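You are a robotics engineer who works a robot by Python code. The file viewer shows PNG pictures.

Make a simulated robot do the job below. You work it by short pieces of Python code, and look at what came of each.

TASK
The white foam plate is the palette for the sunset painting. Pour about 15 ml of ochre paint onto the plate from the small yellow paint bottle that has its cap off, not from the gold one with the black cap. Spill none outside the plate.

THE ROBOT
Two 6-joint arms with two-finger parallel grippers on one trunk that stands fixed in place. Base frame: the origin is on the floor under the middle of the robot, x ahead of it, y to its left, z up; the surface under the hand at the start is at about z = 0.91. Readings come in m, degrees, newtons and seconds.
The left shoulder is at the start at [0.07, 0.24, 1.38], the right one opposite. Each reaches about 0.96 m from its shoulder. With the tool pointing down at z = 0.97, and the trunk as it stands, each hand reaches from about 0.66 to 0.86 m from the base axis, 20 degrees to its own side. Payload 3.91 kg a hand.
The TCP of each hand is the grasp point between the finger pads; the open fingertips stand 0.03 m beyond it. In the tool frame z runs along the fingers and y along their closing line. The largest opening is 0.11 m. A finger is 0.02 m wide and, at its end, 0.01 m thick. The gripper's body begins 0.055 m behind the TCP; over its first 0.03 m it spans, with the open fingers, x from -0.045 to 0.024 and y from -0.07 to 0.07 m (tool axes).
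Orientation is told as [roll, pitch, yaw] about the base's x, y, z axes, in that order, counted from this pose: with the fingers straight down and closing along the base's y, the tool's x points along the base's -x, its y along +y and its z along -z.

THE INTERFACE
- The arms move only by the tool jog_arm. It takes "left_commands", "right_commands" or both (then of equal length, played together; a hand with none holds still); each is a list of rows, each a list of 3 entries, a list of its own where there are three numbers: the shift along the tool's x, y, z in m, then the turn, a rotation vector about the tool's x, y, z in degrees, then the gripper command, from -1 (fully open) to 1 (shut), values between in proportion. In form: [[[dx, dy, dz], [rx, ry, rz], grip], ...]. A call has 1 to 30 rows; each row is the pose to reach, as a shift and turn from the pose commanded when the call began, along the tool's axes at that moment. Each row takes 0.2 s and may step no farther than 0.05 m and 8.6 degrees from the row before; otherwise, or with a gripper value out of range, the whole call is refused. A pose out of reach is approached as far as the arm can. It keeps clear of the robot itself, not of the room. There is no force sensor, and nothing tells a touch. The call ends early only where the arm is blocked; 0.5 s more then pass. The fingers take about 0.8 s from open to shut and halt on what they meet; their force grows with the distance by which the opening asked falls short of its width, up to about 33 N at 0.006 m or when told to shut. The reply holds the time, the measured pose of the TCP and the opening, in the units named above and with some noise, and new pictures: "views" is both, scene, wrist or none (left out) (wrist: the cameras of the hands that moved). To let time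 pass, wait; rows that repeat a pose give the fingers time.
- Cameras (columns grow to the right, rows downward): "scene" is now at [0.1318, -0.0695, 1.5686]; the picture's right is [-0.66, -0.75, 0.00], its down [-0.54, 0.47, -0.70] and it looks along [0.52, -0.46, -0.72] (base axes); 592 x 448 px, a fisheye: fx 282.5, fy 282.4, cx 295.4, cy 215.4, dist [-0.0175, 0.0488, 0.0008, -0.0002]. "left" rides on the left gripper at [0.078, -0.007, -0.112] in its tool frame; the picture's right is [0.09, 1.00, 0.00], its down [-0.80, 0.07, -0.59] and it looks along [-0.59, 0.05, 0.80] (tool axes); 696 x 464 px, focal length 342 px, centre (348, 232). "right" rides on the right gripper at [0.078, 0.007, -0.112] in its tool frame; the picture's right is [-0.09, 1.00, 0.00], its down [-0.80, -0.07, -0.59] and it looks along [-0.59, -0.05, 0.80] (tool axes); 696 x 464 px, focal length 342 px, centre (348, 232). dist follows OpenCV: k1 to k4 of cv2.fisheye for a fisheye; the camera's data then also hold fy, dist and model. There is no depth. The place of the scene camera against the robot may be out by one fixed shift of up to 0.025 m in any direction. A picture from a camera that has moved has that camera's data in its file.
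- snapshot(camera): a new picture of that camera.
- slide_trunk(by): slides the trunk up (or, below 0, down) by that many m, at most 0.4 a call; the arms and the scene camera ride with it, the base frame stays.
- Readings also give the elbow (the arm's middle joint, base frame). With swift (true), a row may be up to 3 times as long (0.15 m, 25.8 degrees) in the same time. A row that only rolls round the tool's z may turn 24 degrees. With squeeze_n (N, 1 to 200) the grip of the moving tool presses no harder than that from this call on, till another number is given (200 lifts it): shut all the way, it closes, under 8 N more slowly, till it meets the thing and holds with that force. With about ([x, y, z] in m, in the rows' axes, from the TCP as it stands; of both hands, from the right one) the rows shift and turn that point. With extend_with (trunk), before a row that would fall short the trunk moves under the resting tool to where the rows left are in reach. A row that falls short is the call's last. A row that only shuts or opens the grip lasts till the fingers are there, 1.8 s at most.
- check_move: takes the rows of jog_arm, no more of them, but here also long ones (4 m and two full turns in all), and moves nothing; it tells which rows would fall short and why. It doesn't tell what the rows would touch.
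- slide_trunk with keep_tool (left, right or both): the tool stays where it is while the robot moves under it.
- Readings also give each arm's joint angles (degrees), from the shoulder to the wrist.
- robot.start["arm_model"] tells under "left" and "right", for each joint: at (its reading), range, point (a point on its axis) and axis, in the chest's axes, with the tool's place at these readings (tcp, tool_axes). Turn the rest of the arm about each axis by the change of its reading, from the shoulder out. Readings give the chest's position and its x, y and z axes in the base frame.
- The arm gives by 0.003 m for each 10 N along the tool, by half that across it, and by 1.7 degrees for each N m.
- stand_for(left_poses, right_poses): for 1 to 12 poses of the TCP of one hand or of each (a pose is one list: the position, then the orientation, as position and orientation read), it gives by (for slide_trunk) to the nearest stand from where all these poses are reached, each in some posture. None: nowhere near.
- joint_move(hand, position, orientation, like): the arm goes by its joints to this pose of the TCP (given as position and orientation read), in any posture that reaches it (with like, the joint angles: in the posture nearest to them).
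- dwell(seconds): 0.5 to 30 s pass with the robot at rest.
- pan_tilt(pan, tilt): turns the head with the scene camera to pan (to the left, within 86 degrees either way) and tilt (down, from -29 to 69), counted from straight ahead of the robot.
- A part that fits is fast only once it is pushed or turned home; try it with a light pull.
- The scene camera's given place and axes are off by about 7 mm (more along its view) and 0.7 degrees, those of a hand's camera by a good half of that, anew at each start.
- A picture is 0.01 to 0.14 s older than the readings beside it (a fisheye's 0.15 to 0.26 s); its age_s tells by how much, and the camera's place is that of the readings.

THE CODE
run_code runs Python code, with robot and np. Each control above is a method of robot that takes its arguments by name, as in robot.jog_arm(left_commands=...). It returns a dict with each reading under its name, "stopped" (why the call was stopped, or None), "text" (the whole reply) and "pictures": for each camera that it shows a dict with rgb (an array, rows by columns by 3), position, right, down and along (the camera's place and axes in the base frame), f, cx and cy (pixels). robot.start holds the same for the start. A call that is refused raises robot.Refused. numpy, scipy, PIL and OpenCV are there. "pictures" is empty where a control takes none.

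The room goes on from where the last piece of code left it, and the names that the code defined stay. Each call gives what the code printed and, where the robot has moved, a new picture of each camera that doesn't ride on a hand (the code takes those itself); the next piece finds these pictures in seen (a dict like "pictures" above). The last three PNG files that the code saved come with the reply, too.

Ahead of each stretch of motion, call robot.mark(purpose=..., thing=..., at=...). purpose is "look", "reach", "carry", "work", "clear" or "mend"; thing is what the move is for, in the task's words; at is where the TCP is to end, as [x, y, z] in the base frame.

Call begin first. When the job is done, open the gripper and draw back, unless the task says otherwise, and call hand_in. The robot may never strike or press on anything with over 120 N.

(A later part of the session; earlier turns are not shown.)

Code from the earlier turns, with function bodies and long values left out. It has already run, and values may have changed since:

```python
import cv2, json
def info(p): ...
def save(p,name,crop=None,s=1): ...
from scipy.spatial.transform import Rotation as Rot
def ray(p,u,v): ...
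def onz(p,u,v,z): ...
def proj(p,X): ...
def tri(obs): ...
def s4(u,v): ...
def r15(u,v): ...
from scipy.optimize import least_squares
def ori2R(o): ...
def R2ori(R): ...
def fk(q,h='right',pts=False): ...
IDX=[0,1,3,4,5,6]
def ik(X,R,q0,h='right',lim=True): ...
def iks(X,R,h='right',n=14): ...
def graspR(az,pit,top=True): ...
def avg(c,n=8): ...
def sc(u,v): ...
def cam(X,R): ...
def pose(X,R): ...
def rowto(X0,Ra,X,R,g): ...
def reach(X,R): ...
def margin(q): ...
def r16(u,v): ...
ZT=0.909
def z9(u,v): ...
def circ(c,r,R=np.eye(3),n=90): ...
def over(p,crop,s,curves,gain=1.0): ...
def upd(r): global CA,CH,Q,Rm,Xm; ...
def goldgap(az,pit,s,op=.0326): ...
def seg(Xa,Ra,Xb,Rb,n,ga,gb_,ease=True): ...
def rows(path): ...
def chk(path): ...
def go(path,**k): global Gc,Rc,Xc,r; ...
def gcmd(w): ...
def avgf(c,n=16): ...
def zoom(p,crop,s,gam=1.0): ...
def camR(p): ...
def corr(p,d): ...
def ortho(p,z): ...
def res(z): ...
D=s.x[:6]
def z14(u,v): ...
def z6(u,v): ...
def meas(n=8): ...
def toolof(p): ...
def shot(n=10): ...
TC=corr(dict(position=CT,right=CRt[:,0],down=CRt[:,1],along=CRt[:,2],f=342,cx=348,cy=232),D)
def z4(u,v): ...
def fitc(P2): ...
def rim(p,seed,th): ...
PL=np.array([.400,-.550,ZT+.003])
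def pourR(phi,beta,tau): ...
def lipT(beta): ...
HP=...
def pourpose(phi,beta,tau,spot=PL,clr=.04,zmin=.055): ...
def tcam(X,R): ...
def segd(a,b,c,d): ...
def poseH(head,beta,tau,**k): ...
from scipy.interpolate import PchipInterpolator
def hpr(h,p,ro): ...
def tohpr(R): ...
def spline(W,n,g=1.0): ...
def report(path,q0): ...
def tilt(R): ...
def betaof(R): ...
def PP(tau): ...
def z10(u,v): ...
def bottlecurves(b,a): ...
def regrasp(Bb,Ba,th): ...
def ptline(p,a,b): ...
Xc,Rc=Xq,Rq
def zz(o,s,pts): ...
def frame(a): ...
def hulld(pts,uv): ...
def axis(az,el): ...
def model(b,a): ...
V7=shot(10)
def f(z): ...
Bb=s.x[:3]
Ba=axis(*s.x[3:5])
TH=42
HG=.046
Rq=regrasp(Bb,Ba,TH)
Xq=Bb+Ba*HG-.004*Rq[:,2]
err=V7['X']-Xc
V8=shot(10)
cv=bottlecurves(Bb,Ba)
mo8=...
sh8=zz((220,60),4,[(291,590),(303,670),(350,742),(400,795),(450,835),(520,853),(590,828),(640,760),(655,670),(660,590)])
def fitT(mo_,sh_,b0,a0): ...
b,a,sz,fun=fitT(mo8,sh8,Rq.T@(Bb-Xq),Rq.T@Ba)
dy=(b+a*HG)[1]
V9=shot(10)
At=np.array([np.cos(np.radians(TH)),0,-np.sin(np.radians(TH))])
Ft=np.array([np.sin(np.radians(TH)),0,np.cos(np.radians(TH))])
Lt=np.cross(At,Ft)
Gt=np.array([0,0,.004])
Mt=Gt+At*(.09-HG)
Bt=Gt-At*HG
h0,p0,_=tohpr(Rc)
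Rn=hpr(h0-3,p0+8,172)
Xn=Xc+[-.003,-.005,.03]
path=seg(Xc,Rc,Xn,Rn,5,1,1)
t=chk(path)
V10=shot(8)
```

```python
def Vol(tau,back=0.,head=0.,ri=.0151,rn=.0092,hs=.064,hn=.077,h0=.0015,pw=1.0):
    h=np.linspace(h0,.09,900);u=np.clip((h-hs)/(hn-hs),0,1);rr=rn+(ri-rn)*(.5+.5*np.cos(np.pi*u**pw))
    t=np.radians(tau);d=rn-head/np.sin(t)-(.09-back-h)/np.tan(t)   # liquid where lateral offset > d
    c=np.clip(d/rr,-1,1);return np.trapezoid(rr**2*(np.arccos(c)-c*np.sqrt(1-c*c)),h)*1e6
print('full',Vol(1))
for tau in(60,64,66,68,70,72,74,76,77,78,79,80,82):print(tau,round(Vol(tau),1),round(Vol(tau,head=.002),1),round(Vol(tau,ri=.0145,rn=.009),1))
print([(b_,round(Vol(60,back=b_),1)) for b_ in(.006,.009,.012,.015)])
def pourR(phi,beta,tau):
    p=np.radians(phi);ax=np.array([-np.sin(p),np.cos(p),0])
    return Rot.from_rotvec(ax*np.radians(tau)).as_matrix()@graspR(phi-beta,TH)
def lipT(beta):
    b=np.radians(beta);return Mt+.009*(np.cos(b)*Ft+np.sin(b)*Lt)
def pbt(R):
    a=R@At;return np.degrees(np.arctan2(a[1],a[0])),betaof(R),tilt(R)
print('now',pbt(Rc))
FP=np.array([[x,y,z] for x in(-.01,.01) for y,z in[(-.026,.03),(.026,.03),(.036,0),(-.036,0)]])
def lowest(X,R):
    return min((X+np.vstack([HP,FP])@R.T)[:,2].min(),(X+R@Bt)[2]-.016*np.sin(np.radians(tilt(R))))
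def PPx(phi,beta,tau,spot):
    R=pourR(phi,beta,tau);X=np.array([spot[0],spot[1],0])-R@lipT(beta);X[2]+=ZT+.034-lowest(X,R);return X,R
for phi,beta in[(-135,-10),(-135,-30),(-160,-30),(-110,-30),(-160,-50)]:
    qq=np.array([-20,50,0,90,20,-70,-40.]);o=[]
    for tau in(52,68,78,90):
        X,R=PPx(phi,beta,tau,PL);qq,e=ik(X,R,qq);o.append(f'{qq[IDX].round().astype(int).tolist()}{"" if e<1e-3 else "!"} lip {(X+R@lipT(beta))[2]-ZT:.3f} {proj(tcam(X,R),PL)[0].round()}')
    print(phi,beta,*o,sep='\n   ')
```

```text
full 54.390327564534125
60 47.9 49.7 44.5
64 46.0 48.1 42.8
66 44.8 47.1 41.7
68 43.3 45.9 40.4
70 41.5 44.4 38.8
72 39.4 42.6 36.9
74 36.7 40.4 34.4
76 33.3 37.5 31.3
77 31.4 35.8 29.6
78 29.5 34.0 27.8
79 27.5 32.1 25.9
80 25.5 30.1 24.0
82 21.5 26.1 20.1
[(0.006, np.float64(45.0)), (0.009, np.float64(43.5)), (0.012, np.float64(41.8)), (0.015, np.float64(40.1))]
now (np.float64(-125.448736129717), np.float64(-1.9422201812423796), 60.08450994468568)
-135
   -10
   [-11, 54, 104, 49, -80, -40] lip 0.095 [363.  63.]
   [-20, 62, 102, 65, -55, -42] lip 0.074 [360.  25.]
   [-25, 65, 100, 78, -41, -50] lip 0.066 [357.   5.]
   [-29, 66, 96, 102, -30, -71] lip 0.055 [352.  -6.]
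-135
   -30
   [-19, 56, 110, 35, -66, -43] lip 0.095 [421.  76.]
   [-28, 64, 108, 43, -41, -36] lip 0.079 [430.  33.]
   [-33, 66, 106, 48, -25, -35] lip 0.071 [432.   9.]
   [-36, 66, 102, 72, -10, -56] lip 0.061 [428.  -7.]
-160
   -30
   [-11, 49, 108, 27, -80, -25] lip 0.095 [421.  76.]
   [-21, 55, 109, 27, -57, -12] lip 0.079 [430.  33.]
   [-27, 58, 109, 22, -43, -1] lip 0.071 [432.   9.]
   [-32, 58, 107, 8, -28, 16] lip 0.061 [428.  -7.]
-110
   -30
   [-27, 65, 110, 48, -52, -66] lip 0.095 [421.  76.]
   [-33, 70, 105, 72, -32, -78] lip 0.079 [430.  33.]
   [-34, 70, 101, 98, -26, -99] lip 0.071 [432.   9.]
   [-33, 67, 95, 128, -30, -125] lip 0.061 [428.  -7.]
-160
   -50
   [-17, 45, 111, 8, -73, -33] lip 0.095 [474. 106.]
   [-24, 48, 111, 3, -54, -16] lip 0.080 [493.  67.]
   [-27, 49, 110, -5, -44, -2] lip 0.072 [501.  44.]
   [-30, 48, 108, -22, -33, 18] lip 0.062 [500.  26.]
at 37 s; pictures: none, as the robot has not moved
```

```python
PHI,BETA=-160.,-50.
SPOT=PL+np.array([.004,.002,0])
def PP(tau):return PPx(PHI,BETA,tau,SPOT)
def spline2(W,n,g=1.0):
    W=np.array(W,float);Rs=[pourR(*w[3:]) for w in W]
    d=np.maximum(np.linalg.norm(np.diff(W[:,:3],axis=0),axis=1)/.04,np.array([np.degrees(Rot.from_matrix(a@b.T).magnitude()) for a,b in zip(Rs,Rs[1:])])/7)
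    t=np.r_[0,np.cumsum(d)];t/=t[-1];f=PchipInterpolator(t,W);out=[]
    for i in range(1,n+1):
        s=i/n;s=.2*s+.8*(3*s*s-2*s**3);w=f(s);R=pourR(*w[3:]);out.append((w[:3]-R@Gt,R,g))
    return out
X60,R60=PP(60)
WC=[[*(Xc+Rc@Gt),*pbt(Rc)],[.715,-.215,1.035,-132,-18,52],[.62,-.33,1.075,-143,-35,48],[.52,-.45,1.075,-154,-47,50],[.45,-.525,1.025,-159,-50,55],[*(X60+R60@Gt),PHI,BETA,60]]
carry=spline2(WC,26);t=chk(carry);print(t)
qq=Q;mm=[]
for X,R,g in carry:
    qq,e=ik(X,R,qq);b=X+R@Bt;mm.append((margin(qq),qq[4],qq[5],qq[6],e,lowest(X,R),np.linalg.norm(b[:2]-[.549,-.455]),fk(qq,pts=True)[2][3][2]))
mm=np.array(mm);print(mm[::2].round(3))
assert 'short' not in t and all(l>1.01 or d>.09 for l,d in mm[:,5:7])
robot.mark(purpose='carry',thing='small yellow paint bottle, to the white foam plate',at=[float(v) for v in X60])
go(carry);V11=shot(8);print(pbt(V11['R']));save(zoom(V11,(220,60,470,300),4,.8),'r.png');save(over(V11,(0,0,696,464),2,[(circ([.4,-.55,.929],.0995),(255,0,0)),(circ(SPOT,.003),(255,0,0))],1.0),'l.png')
```

```text
every row is in reach
[[  14.126    5.036  -87.728  -53.8      0.       0.939    0.38     1.145]
 [  13.556    0.241  -90.774  -54.91     0.       0.958    0.368    1.138]
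 [  12.905   -5.842  -94.547  -57.604    0.       0.982    0.345    1.128]
 [  12.625  -10.312  -97.344  -60.999    0.       1.002    0.312    1.114]
 [  13.429  -12.614 -100.352  -64.474    0.       1.019    0.261    1.096]
 [  16.295  -12.005 -102.47   -66.468    0.       1.031    0.2      1.078]
 [  22.279   -8.62  -101.788  -65.265    0.       1.032    0.139    1.065]
 [  30.979   -3.243  -99.446  -60.709    0.       1.033    0.078    1.066]
 [  41.19     3.428  -95.954  -53.024    0.       1.033    0.023    1.086]
 [  52.678   10.011  -88.284  -42.115    0.       1.021    0.037    1.129]
 [  60.313   11.783  -78.142  -32.268    0.       0.997    0.077    1.171]
 [  60.827    9.826  -71.195  -27.995    0.       0.973    0.09     1.177]
 [  58.858    6.987  -65.344  -26.07     0.       0.95     0.093    1.169]]
Traceback (most recent call last):
  File "code42", line 19, in <module>
    assert 'short' not in t and all(l>1.01 or d>.09 for l,d in mm[:,5:7])
           ^^^^^^^^^^^^^^^^^^^^^^^^^^^^^^^^^^^^^^^^^^^^^^^^^^^^^^^^^^^^^^
AssertionError
at 39 s; pictures: scene
```

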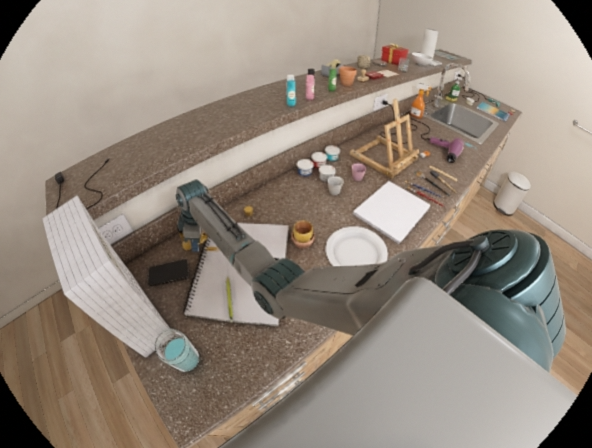

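```python
PHI,BETA=-170.,-50.
X60,R60=PP(60)
WC=[[*(Xc+Rc@Gt),*pbt(Rc)],[.715,-.215,1.035,-134,-18,52],[.615,-.33,1.075,-148,-35,48],[.51,-.455,1.075,-162,-47,50],[.45,-.53,1.028,-169,-50,55],[*(X60+R60@Gt),PHI,BETA,60]]
carry=spline2(WC,26);t=chk(carry);print(t)
qq=Q;mm=[]
for X,R,g in carry:
    qq,e=ik(X,R,qq);b=X+R@Bt;mm.append((margin(qq),qq[4],qq[5],qq[6],e,lowest(X,R),np.linalg.norm(b[:2]-[.549,-.455]),fk(qq,pts=True)[2][3][2]))
mm=np.array(mm);print(mm[15:].round(3))
assert 'short' not in t and all(l>1.0 or d>.085 for l,d in mm[:,5:7])
robot.mark(purpose='carry',thing='small yellow paint bottle, to the white foam plate',at=[float(v) for v in X60])
go(carry);V11=shot(4);print(pbt(V11['R']));save(zoom(V11,(220,60,470,300),4,.8),'r.png');save(over(V11,(0,0,696,464),2,[(circ([.4,-.55,.929],.0995),(255,0,0)),(circ(SPOT,.003),(255,0,0))],1.0),'l.png')
```

```text
every row is in reach
[[  34.065   -4.319 -101.432  -52.691    0.       1.033    0.043    1.069]
 [  38.991   -1.128 -100.238  -48.475    0.       1.033    0.017    1.08 ]
 [  44.212    2.288  -98.316  -43.466    0.       1.031    0.018    1.095]
 [  49.587    5.344  -94.608  -37.519    0.       1.023    0.044    1.115]
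 [  53.949    7.167  -90.085  -31.912    0.       1.011    0.068    1.136]
 [  56.522    7.616  -85.825  -27.677    0.       0.998    0.084    1.149]
 [  57.221    7.094  -82.425  -25.22     0.       0.986    0.093    1.154]
 [  56.829    5.887  -79.034  -23.562    0.       0.973    0.097    1.153]
 [  55.973    4.41   -75.793  -22.327    0.       0.96     0.1      1.15 ]
 [  55.054    3.095  -73.23   -21.527    0.       0.95     0.101    1.146]
 [  54.372    2.204  -71.595  -21.09     0.       0.943    0.101    1.143]]
Traceback (most recent call last):
  File "code43", line 10, in <module>
    assert 'short' not in t and all(l>1.0 or d>.085 for l,d in mm[:,5:7])
           ^^^^^^^^^^^^^^^^^^^^^^^^^^^^^^^^^^^^^^^^^^^^^^^^^^^^^^^^^^^^^^
AssertionError
at 39 s; pictures: scene
```

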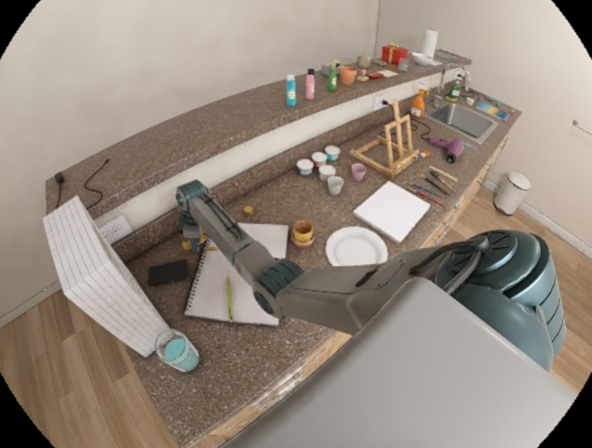

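```python
robot.mark(purpose='carry',thing='small yellow paint bottle, to the white foam plate',at=[float(v) for v in X60])
go(carry);V11=shot(4);print(pbt(V11['R']));save(zoom(V11,(220,60,470,300),4,.8),'r.png');save(over(V11,(0,0,696,464),2,[(circ([.4,-.55,.929],.0995),(255,0,0)),(circ(SPOT,.003),(255,0,0))],1.0),'l.png')
```

```text
t 45.7 stopped None pos [ 0.4437 -0.5392  0.9823] err [-0.0005 -0.0006 -0.0005] rot err [-0.11  0.37  0.16] gap 0.0302 q [-15.7  42.3   0.  110.5   2.2 -72.3 -21.1]
(np.float64(-170.02046570022978), np.float64(-50.000541732342114), 59.678508200095344)
at 46 s; pictures: scene, r.png, l.png
```

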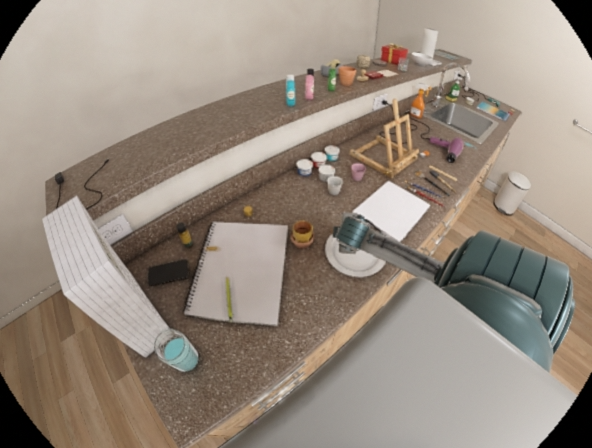

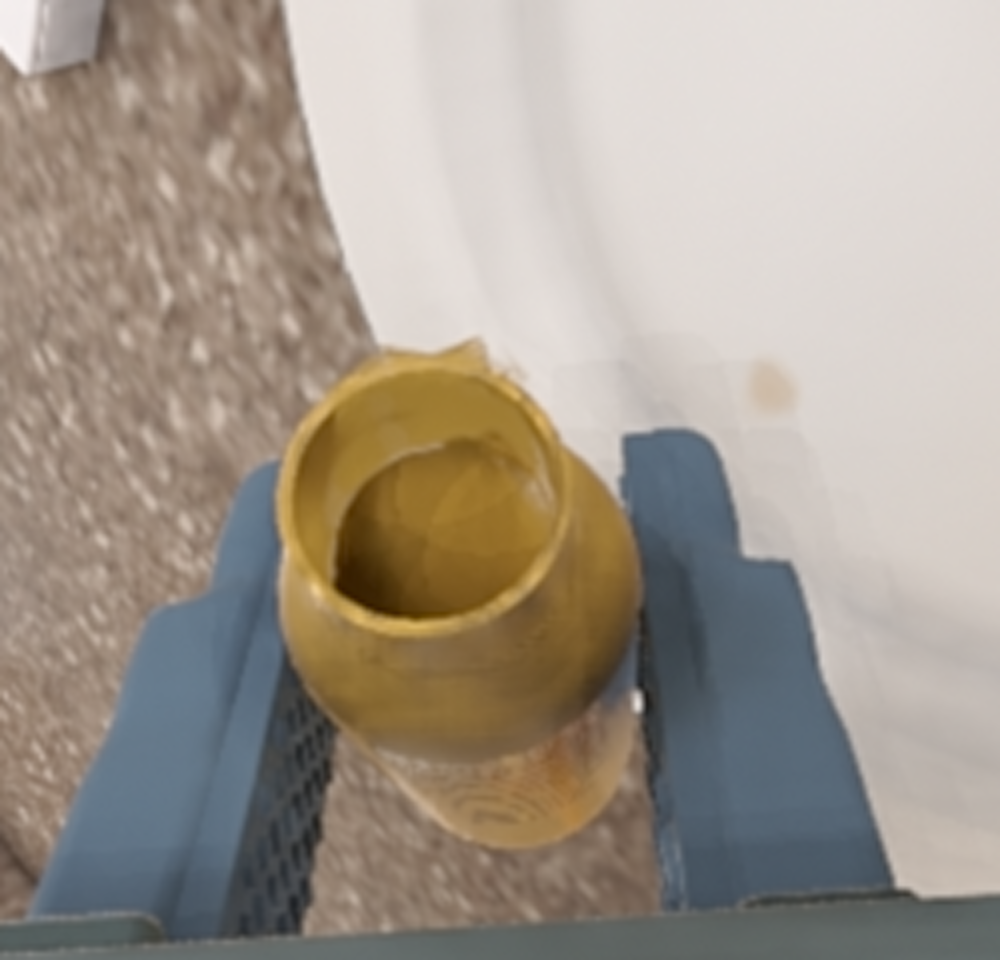

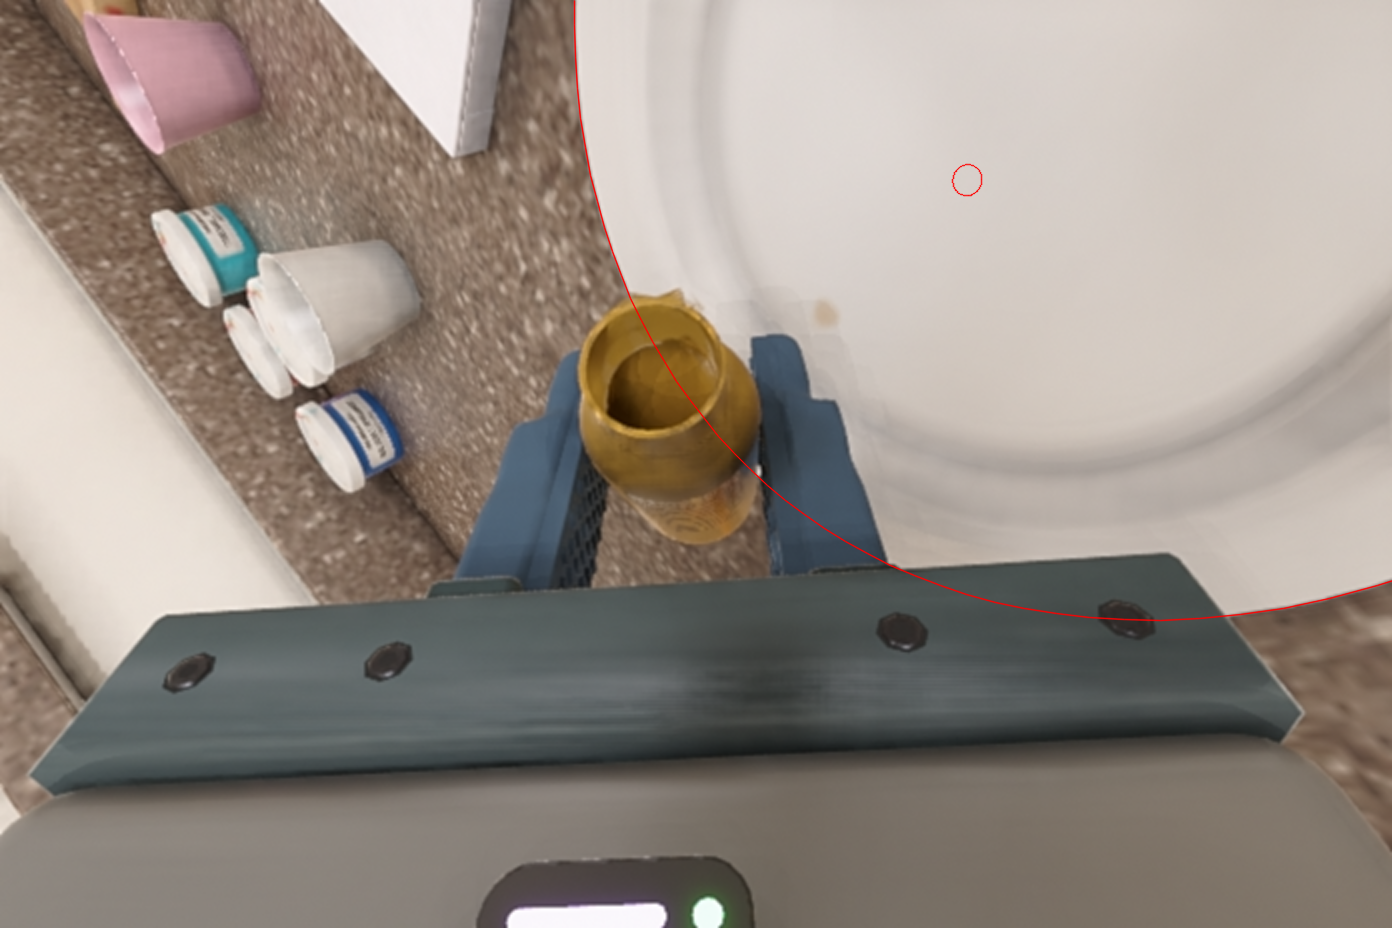

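```python
def tiltto(t0,t1,n):
    return [(*PP(t0+(t1-t0)*i/n),1.0) for i in range(1,n+1)]
def one():
    s=robot.snapshot(camera='right');p=s['pictures']['right'];X,R=toolof(p);p=corr(p,D);p['X'],p['R']=X,R;return p
path=tiltto(60,67,3)+tiltto(67,71,4)
robot.mark(purpose='work',thing='ochre paint onto the white foam plate',at=[float(v) for v in path[-1][0]])
go(path);seq=[one() for i in range(6)];print([round(tilt(p['R']),2) for p in seq])
save(np.vstack([np.hstack([zoom(p,(270,0,630,260),1.3,.9) for p in seq[i:i+3]]) for i in(0,3)]),'l.png');save(zoom(seq[-1],(270,0,630,260),3.5,.9),'r.png')
```

```text
t 48.0 stopped None pos [ 0.4454 -0.5374  0.983 ] err [-0.0002  0.001  -0.0006] rot err [ 0.06  0.16 -0.09] gap 0.0302 q [-20.3  44.    0.  111.2  -2.7 -61.3  -9.2]
[70.87, 70.9, 70.91, 70.91, 70.91, 70.91]
at 49 s; pictures: scene, l.png, r.png
```

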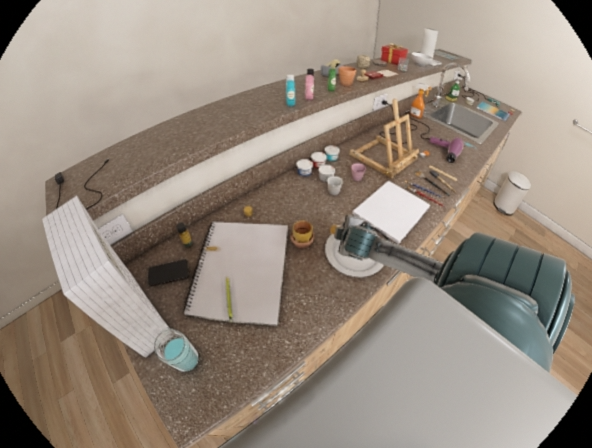

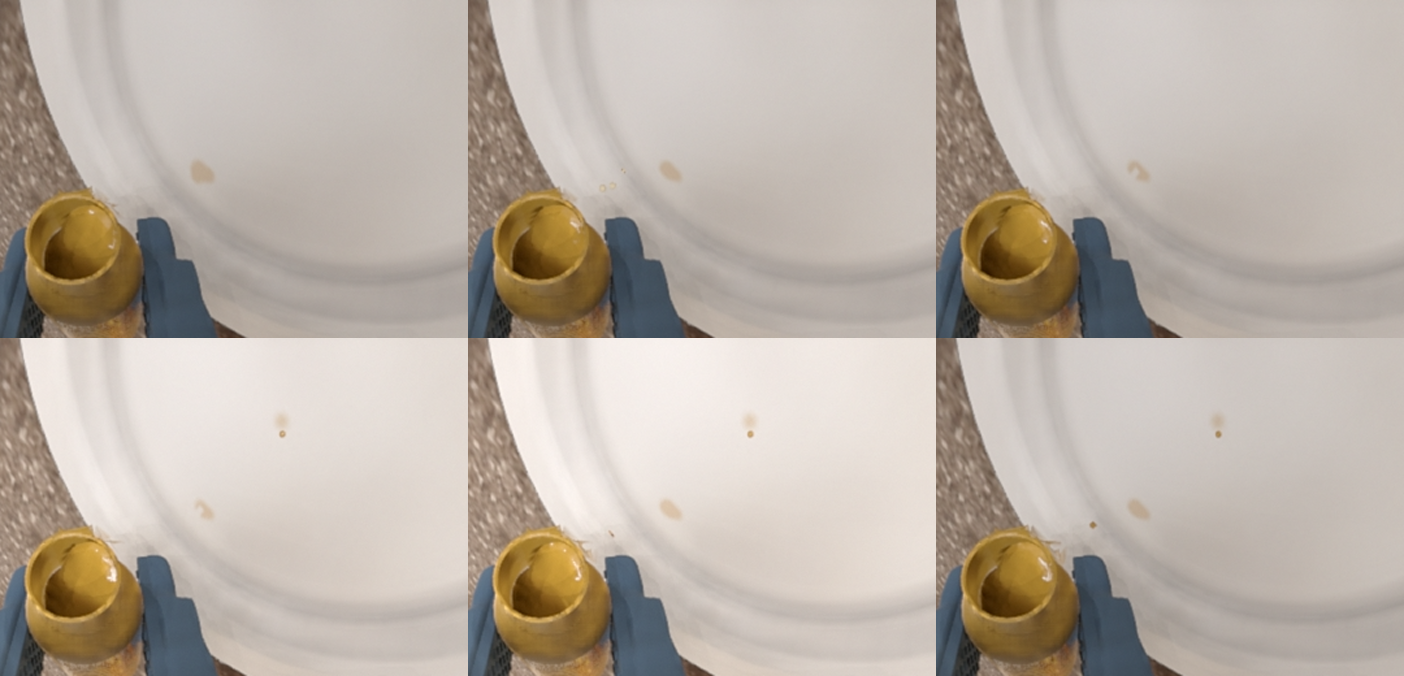

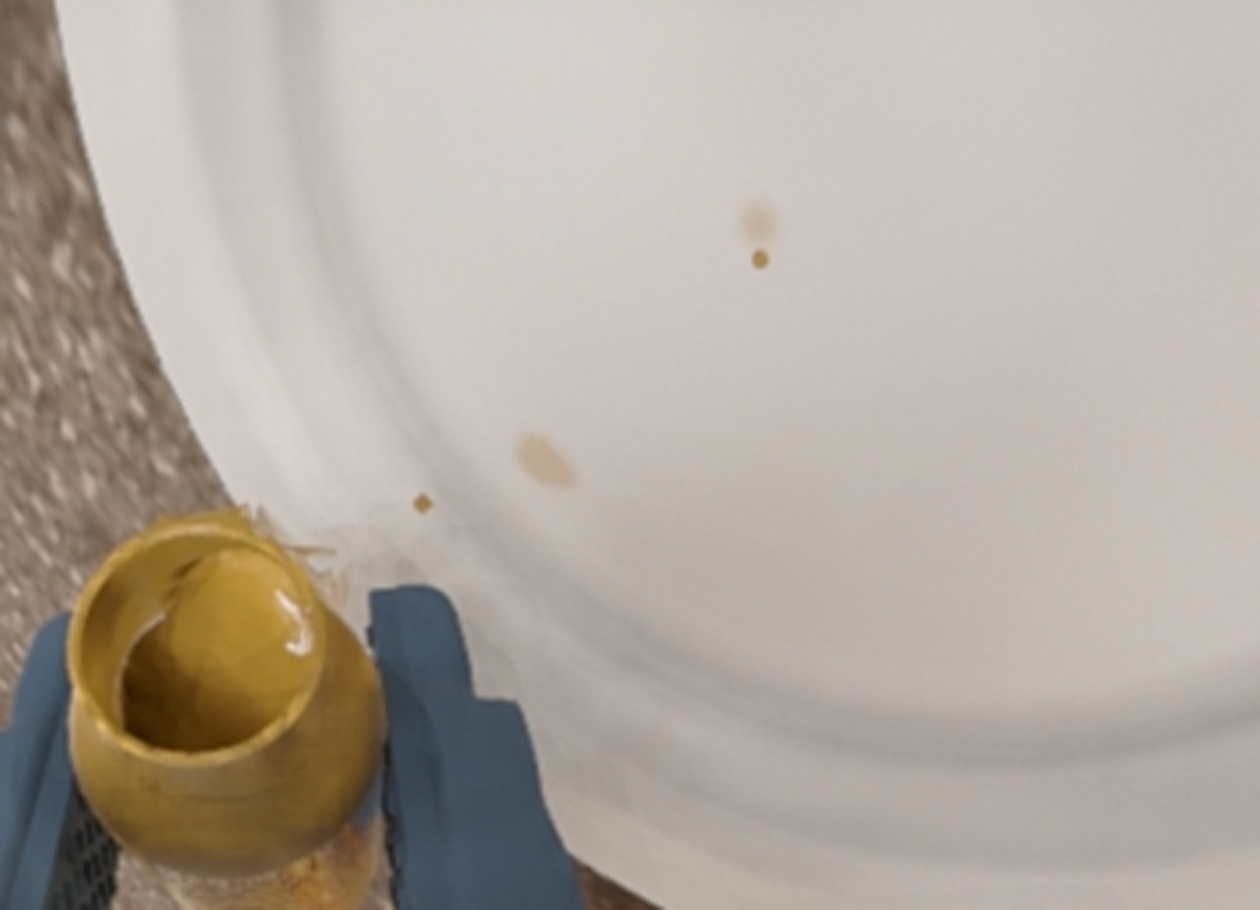

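```python
path=tiltto(71,76,5)
robot.mark(purpose='work',thing='ochre paint onto the white foam plate',at=[float(v) for v in path[-1][0]])
go(path);seq=[one() for i in range(12)];print([round(tilt(p['R']),2) for p in seq])
def sheet(seq):return np.vstack([np.hstack([zoom(p,(270,0,660,260),1.2,.9) for p in seq[i:i+3]]) for i in(0,3)])
save(sheet(seq[1::2]),'l.png');save(zoom(seq[-1],(270,0,660,260),3.5,.9),'r.png')
```

```text
t 50.2 stopped None pos [ 0.4448 -0.5379  0.9831] err [-0.0009  0.0004 -0.0004] rot err [0.28 0.31 0.05] gap 0.0302 q [-22.1  44.1   0.  111.   -6.4 -56.3  -3.4]
[75.93, 75.95, 75.95, 75.96, 75.96, 75.96, 75.96, 75.95, 75.95, 75.95, 75.95, 75.95]
at 51 s; pictures: scene, l.png, r.png
```

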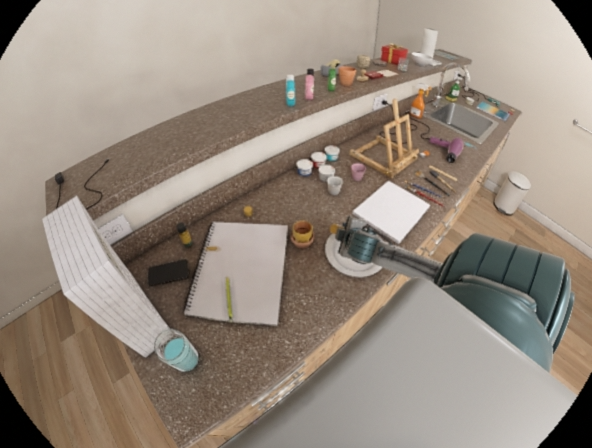

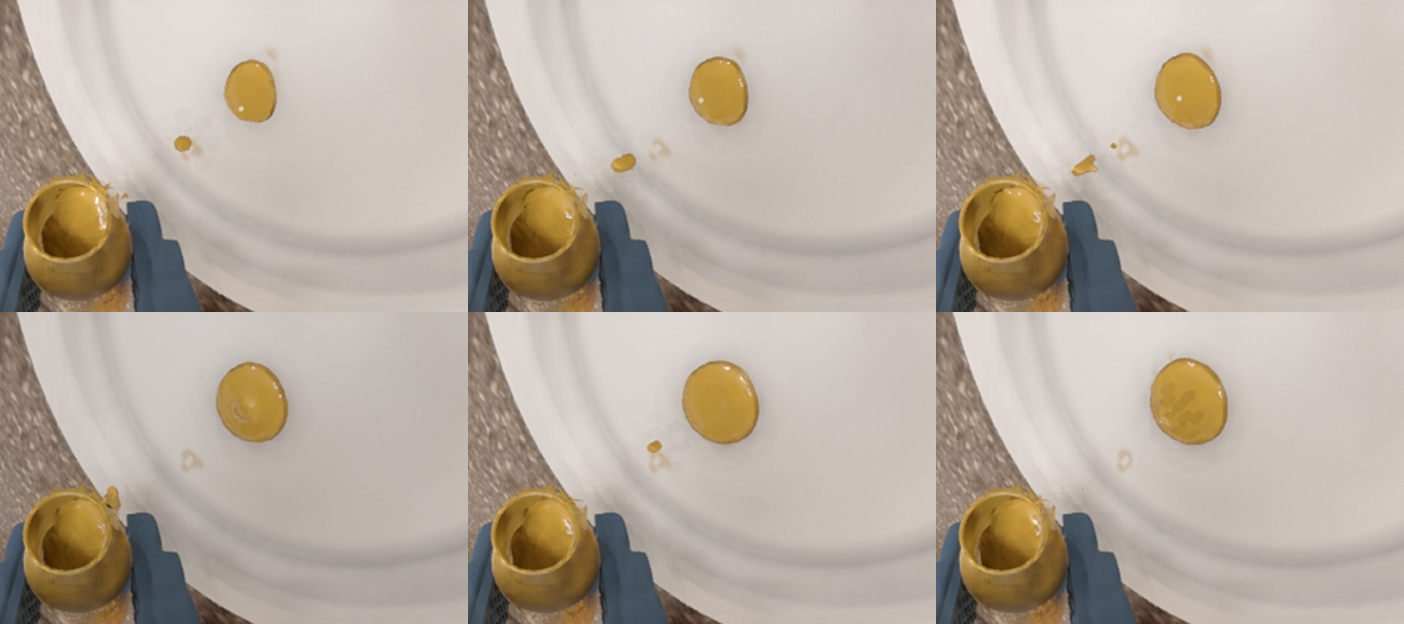

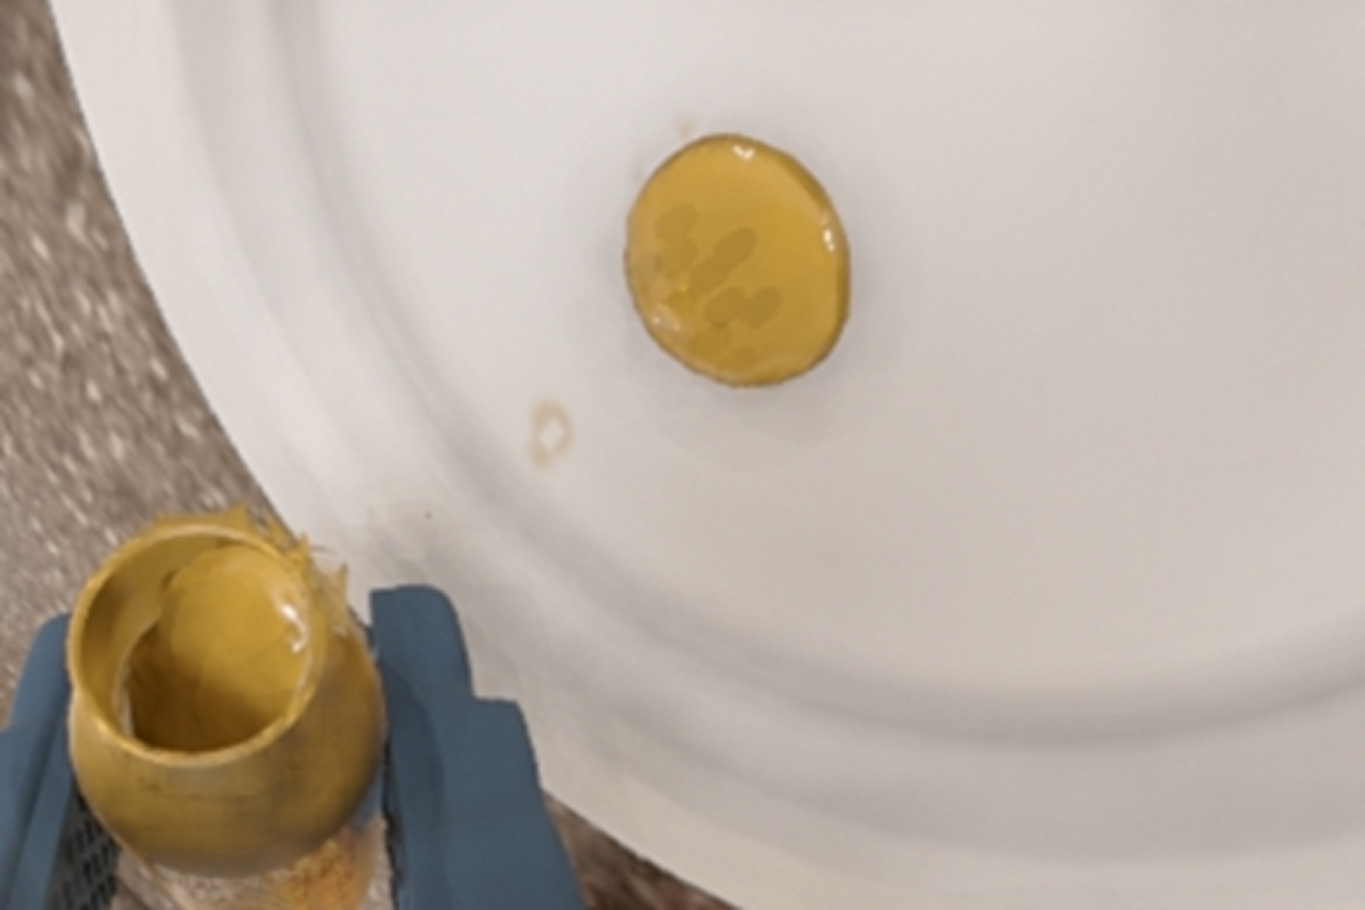

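```python
ZF=ZT+.003
def pmask(p):
    im=np.float32(p['rgb']);sat=(im[...,0]-im[...,2])/(im[...,0]+1)
    m=(sat>.36).astype(np.uint8)
    bm=np.zeros_like(m);cv2.fillConvexPoly(bm,cv2.convexHull(proj(TC,np.vstack([circ(Bt+At*h,r_,frame(At)) for h,r_ in[(0,.02),(.066,.02),(.09,.014)]])).astype(np.int32)),1)
    pm=np.zeros_like(m);cv2.fillConvexPoly(pm,proj(p,circ([.4,-.55,ZF],.066)).astype(np.int32),1)
    m=cv2.morphologyEx(m*(1-bm)*pm,cv2.MORPH_OPEN,cv2.getStructuringElement(cv2.MORPH_ELLIPSE,(15,15)))
    return m
def puddle(p,h=.0015):
    c=max(cv2.findContours(pmask(p),cv2.RETR_EXTERNAL,cv2.CHAIN_APPROX_NONE)[0],key=len)[:,0]
    P2=np.array([onz(p,*u,ZF+h)[:2] for u in c]);ok=c[:,1]>1;cc,rr=fitc(P2[ok])
    return round(cv2.contourArea(np.float32(P2*100)),2),cc.round(4),round(rr*1e3,1),bool(ok.all())
print([puddle(p)[0] for p in seq]);seq76=seq
p=one();print(puddle(p))
path=tiltto(76,80,4)
robot.mark(purpose='work',thing='ochre paint onto the white foam plate',at=[float(v) for v in path[-1][0]])
go(path);seq=[one() for i in range(12)];print([puddle(p)[0] for p in seq],puddle(seq[-1]),tilt(seq[-1]['R']))
save(sheet(seq[1::2]),'l.png');save(zoom(seq[-1],(270,0,660,260),3.5,.9),'r.png')
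```

```text
[2.06, 2.46, 2.95, 3.1, 3.73, 3.96, 3.88, 4.4, 4.6, 4.84, 5.11, 5.24]
(9.08, array([ 0.4152, -0.5465]), np.float64(17.0), True)
t 54.7 stopped None pos [ 0.4458 -0.5402  0.9837] err [ 0.0003 -0.0018  0.0005] rot err [0.35 0.09 0.06] gap 0.0301 q [-23.6  44.4   0.  110.5  -9.9 -52.3   1.9]
[11.78, 12.26, 12.63, 12.82, 13.16, 13.67, 14.13, 14.55, 14.68, 15.24, 15.52, 16.08] (16.08, array([ 0.4159, -0.5476]), np.float64(22.6), False) 79.99198585996803
at 56 s; pictures: scene, l.png, r.png
```

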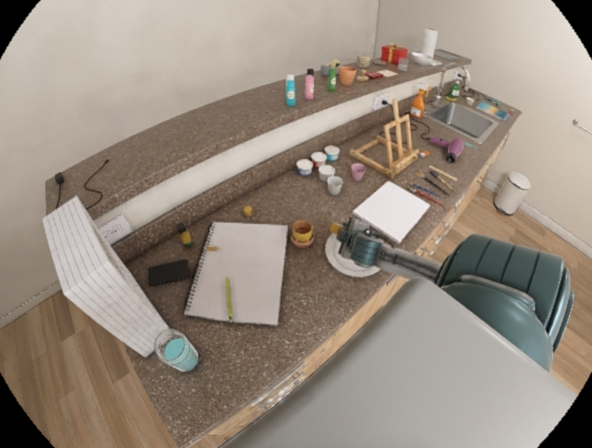

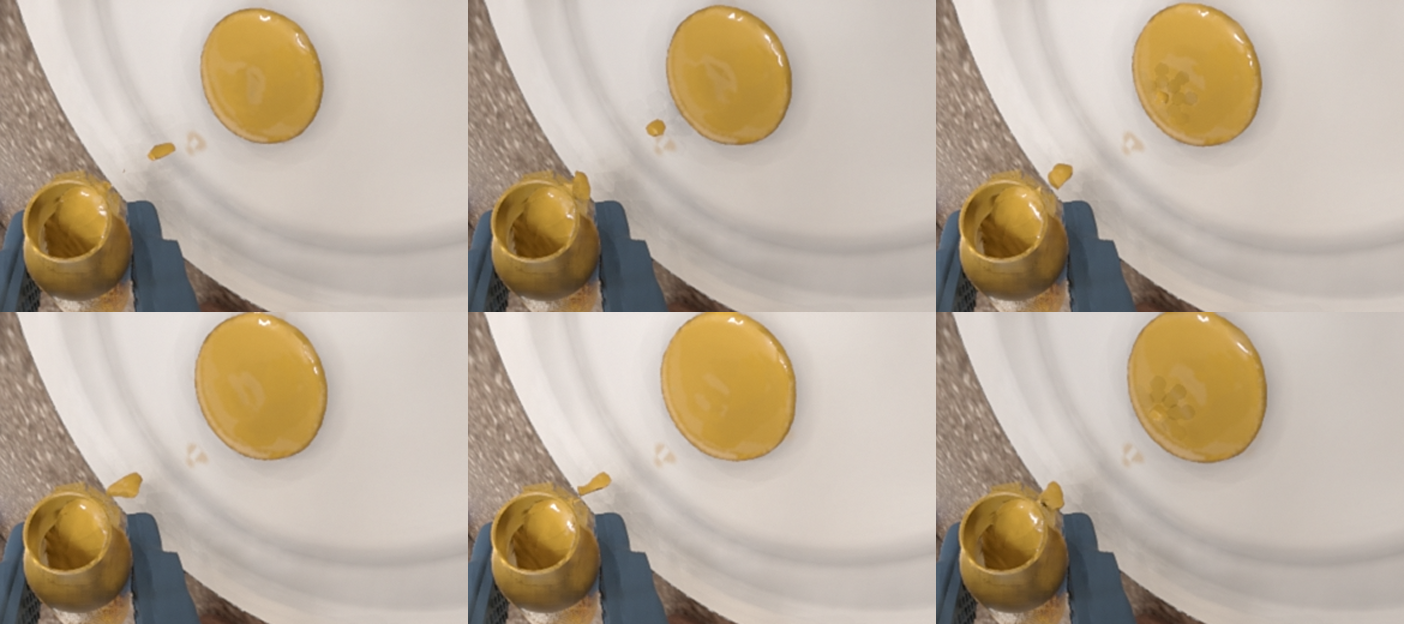

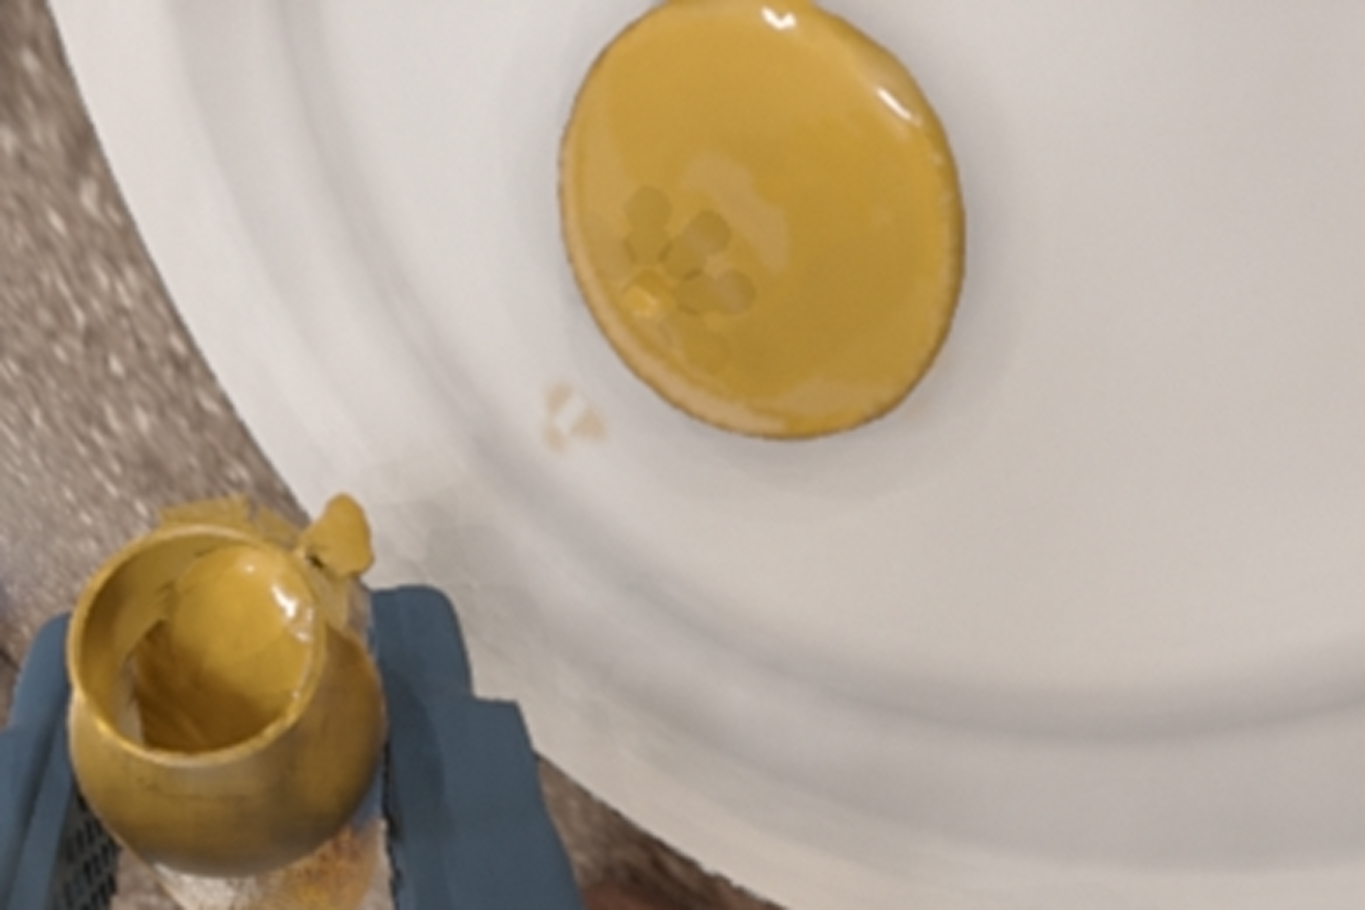

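```python
log=[];seq=[]
for i in range(6):
    rr=robot.dwell(seconds=1.2);p=one();seq.append(p);a=puddle(p);log.append((rr['time_s'],a[2],round(np.pi*a[2]**2/100,1)));print(log[-1],a)
save(sheet(seq),'l.png');save(zoom(seq[-1],(270,0,660,260),3.5,.9),'r.png')
```

```text
(59.1, np.float64(27.8), np.float64(24.3)) (22.84, array([ 0.4156, -0.5481]), np.float64(27.8), False)
(60.5, np.float64(29.1), np.float64(26.6)) (24.43, array([ 0.4153, -0.5484]), np.float64(29.1), False)
(61.9, np.float64(29.9), np.float64(28.1)) (25.68, array([ 0.4154, -0.5484]), np.float64(29.9), False)
(63.3, np.float64(30.6), np.float64(29.4)) (26.61, array([ 0.4157, -0.5485]), np.float64(30.6), False)
(64.7, np.float64(31.2), np.float64(30.6)) (27.44, array([ 0.4157, -0.5486]), np.float64(31.2), False)
(66.0, np.float64(31.6), np.float64(31.4)) (28.06, array([ 0.4158, -0.5484]), np.float64(31.6), False)
at 66 s; pictures: scene, l.png, r.png
```

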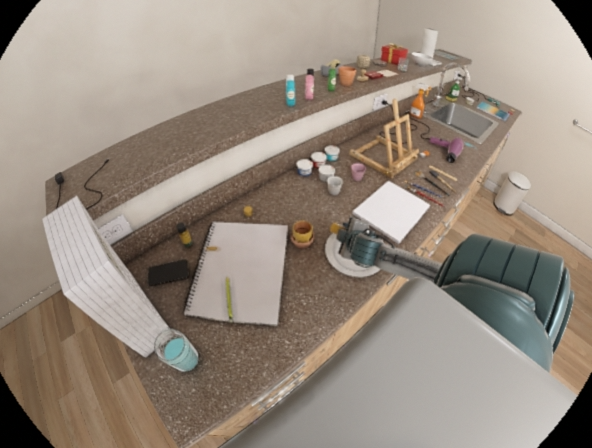

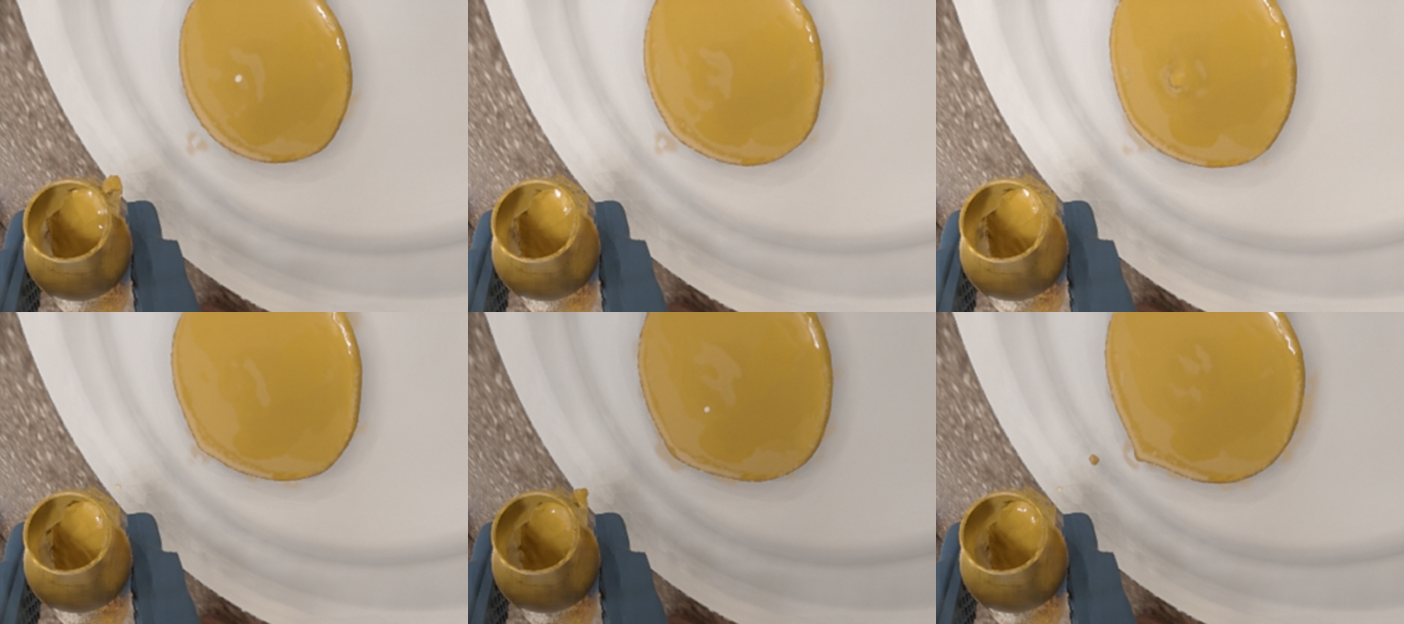

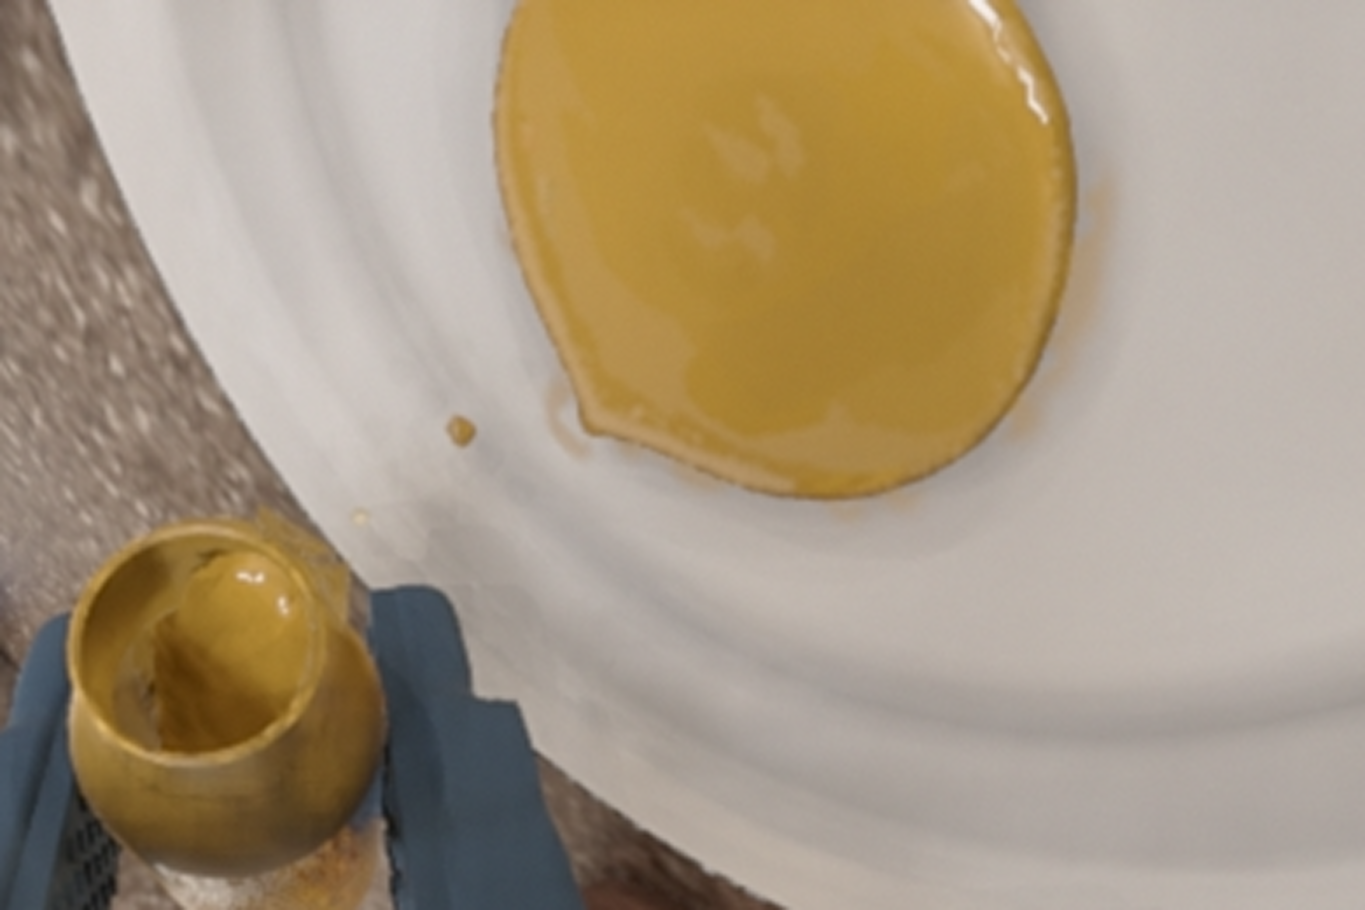

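```python
pn=one();print(puddle(pn))
ims=[V9,V11,seq76[3],seq76[-1],seq[0],pn]
save(np.vstack([np.hstack([zoom(p,(285,140,375,225),5,.75) for p in ims[i:i+3]]) for i in(0,3)]),'l.png')
from scipy.interpolate import RegularGridInterpolator
TT=np.arange(58,86.1,1.);HH=np.linspace(-.008,.014,45)
def table(**k):return np.array([[Vol(t,head=h,**k) for h in HH] for t in TT])
obs=[(50.3+i*.1-.05,a) for i,a in enumerate([2.06,2.46,2.95,3.1,3.73,3.96,3.88,4.4,4.6,4.84,5.11,5.24])]+[(53.4,9.08)]+[(54.8+i*.1-.05,a) for i,a in enumerate([11.78,12.26,12.63,12.82,13.16,13.67,14.13,14.55,14.68,15.24,15.52,16.08])]+[(t+.1,a) for t,_,a in log]
obs=np.array(obs)
def sim(z,tab,n,tk=[47.7,48.95,49.95,53.75,54.55],tv=[71,71,76,76,80],tend=70):
    V0,lk,th,h0=z[:4];V=V0;ts=np.arange(47.7,tend,.05);o=[]
    for t in ts:
        tau=np.interp(t,tk,tv);i=int(tau-58);w=tau-58-i;row=tab[i]*(1-w)+tab[i+1]*w
        h=np.interp(V,row,HH)*1e3;V-=.05*np.exp(lk)*(max(h-h0,0)/4)**n;o.append(V0-V)
    return ts,np.array(o)
for ri in(.0146,.0152):
  tab=table(ri=ri)
  for n in(2,2.5,3.5):
    for hon in(1.,2.,3.):
        V0=Vol(71,head=hon/1e3,ri=ri)
        def f(z):
            ts,o=sim([V0,*z],tab,n);return np.r_[(np.interp(obs[:,0]-.15,ts,o)/z[1]*10-obs[:,1])/.4,(hon-z[2]-1)/1.0]
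        s=least_squares(f,[0,4,hon-1]);ts,o=sim([V0,*s.x],tab,n);print(ri,n,hon,s.x.round(2),'rms',round(s.fun.std(),2),'V66',round(np.interp(66,ts,o),1))
```

```text
(28.7, array([ 0.4158, -0.5484]), np.float64(32.0), False)
0.0146 2 1.0 [-0.19  3.95 -0.85] rms 0.54 V66 12.5
0.0146 2 2.0 [-0.13  3.72  0.26] rms 0.53 V66 11.8
0.0146 2 3.0 [-0.07  3.46  1.38] rms 0.52 V66 10.9
0.0146 2.5 1.0 [-0.7   3.92 -1.69] rms 0.63 V66 12.4
0.0146 2.5 2.0 [-0.61  3.7  -0.55] rms 0.62 V66 11.7
0.0146 2.5 3.0 [-0.52  3.44  0.61] rms 0.61 V66 10.9
0.0146 3.5 1.0 [-1.93  3.88 -3.28] rms 0.86 V66 12.3
0.0146 3.5 2.0 [-1.8   3.66 -2.08] rms 0.83 V66 11.6
0.0146 3.5 3.0 [-1.67  3.4  -0.87] rms 0.8 V66 10.8
0.0152 2 1.0 [-0.2  4.2 -0.9] rms 0.55 V66 13.3
0.0152 2 2.0 [-0.13  3.98  0.2 ] rms 0.54 V66 12.6
0.0152 2 3.0 [-0.07  3.72  1.31] rms 0.53 V66 11.8
0.0152 2.5 1.0 [-0.71  4.18 -1.76] rms 0.65 V66 13.2
0.0152 2.5 2.0 [-0.63  3.96 -0.63] rms 0.63 V66 12.5
0.0152 2.5 3.0 [-0.54  3.7   0.52] rms 0.61 V66 11.7
0.0152 3.5 1.0 [-1.96  4.13 -3.38] rms 0.88 V66 13.1
0.0152 3.5 2.0 [-1.84  3.92 -2.2 ] rms 0.85 V66 12.4
0.0152 3.5 3.0 [-1.72  3.67 -0.99] rms 0.82 V66 11.6
at 68 s; pictures: l.png
```

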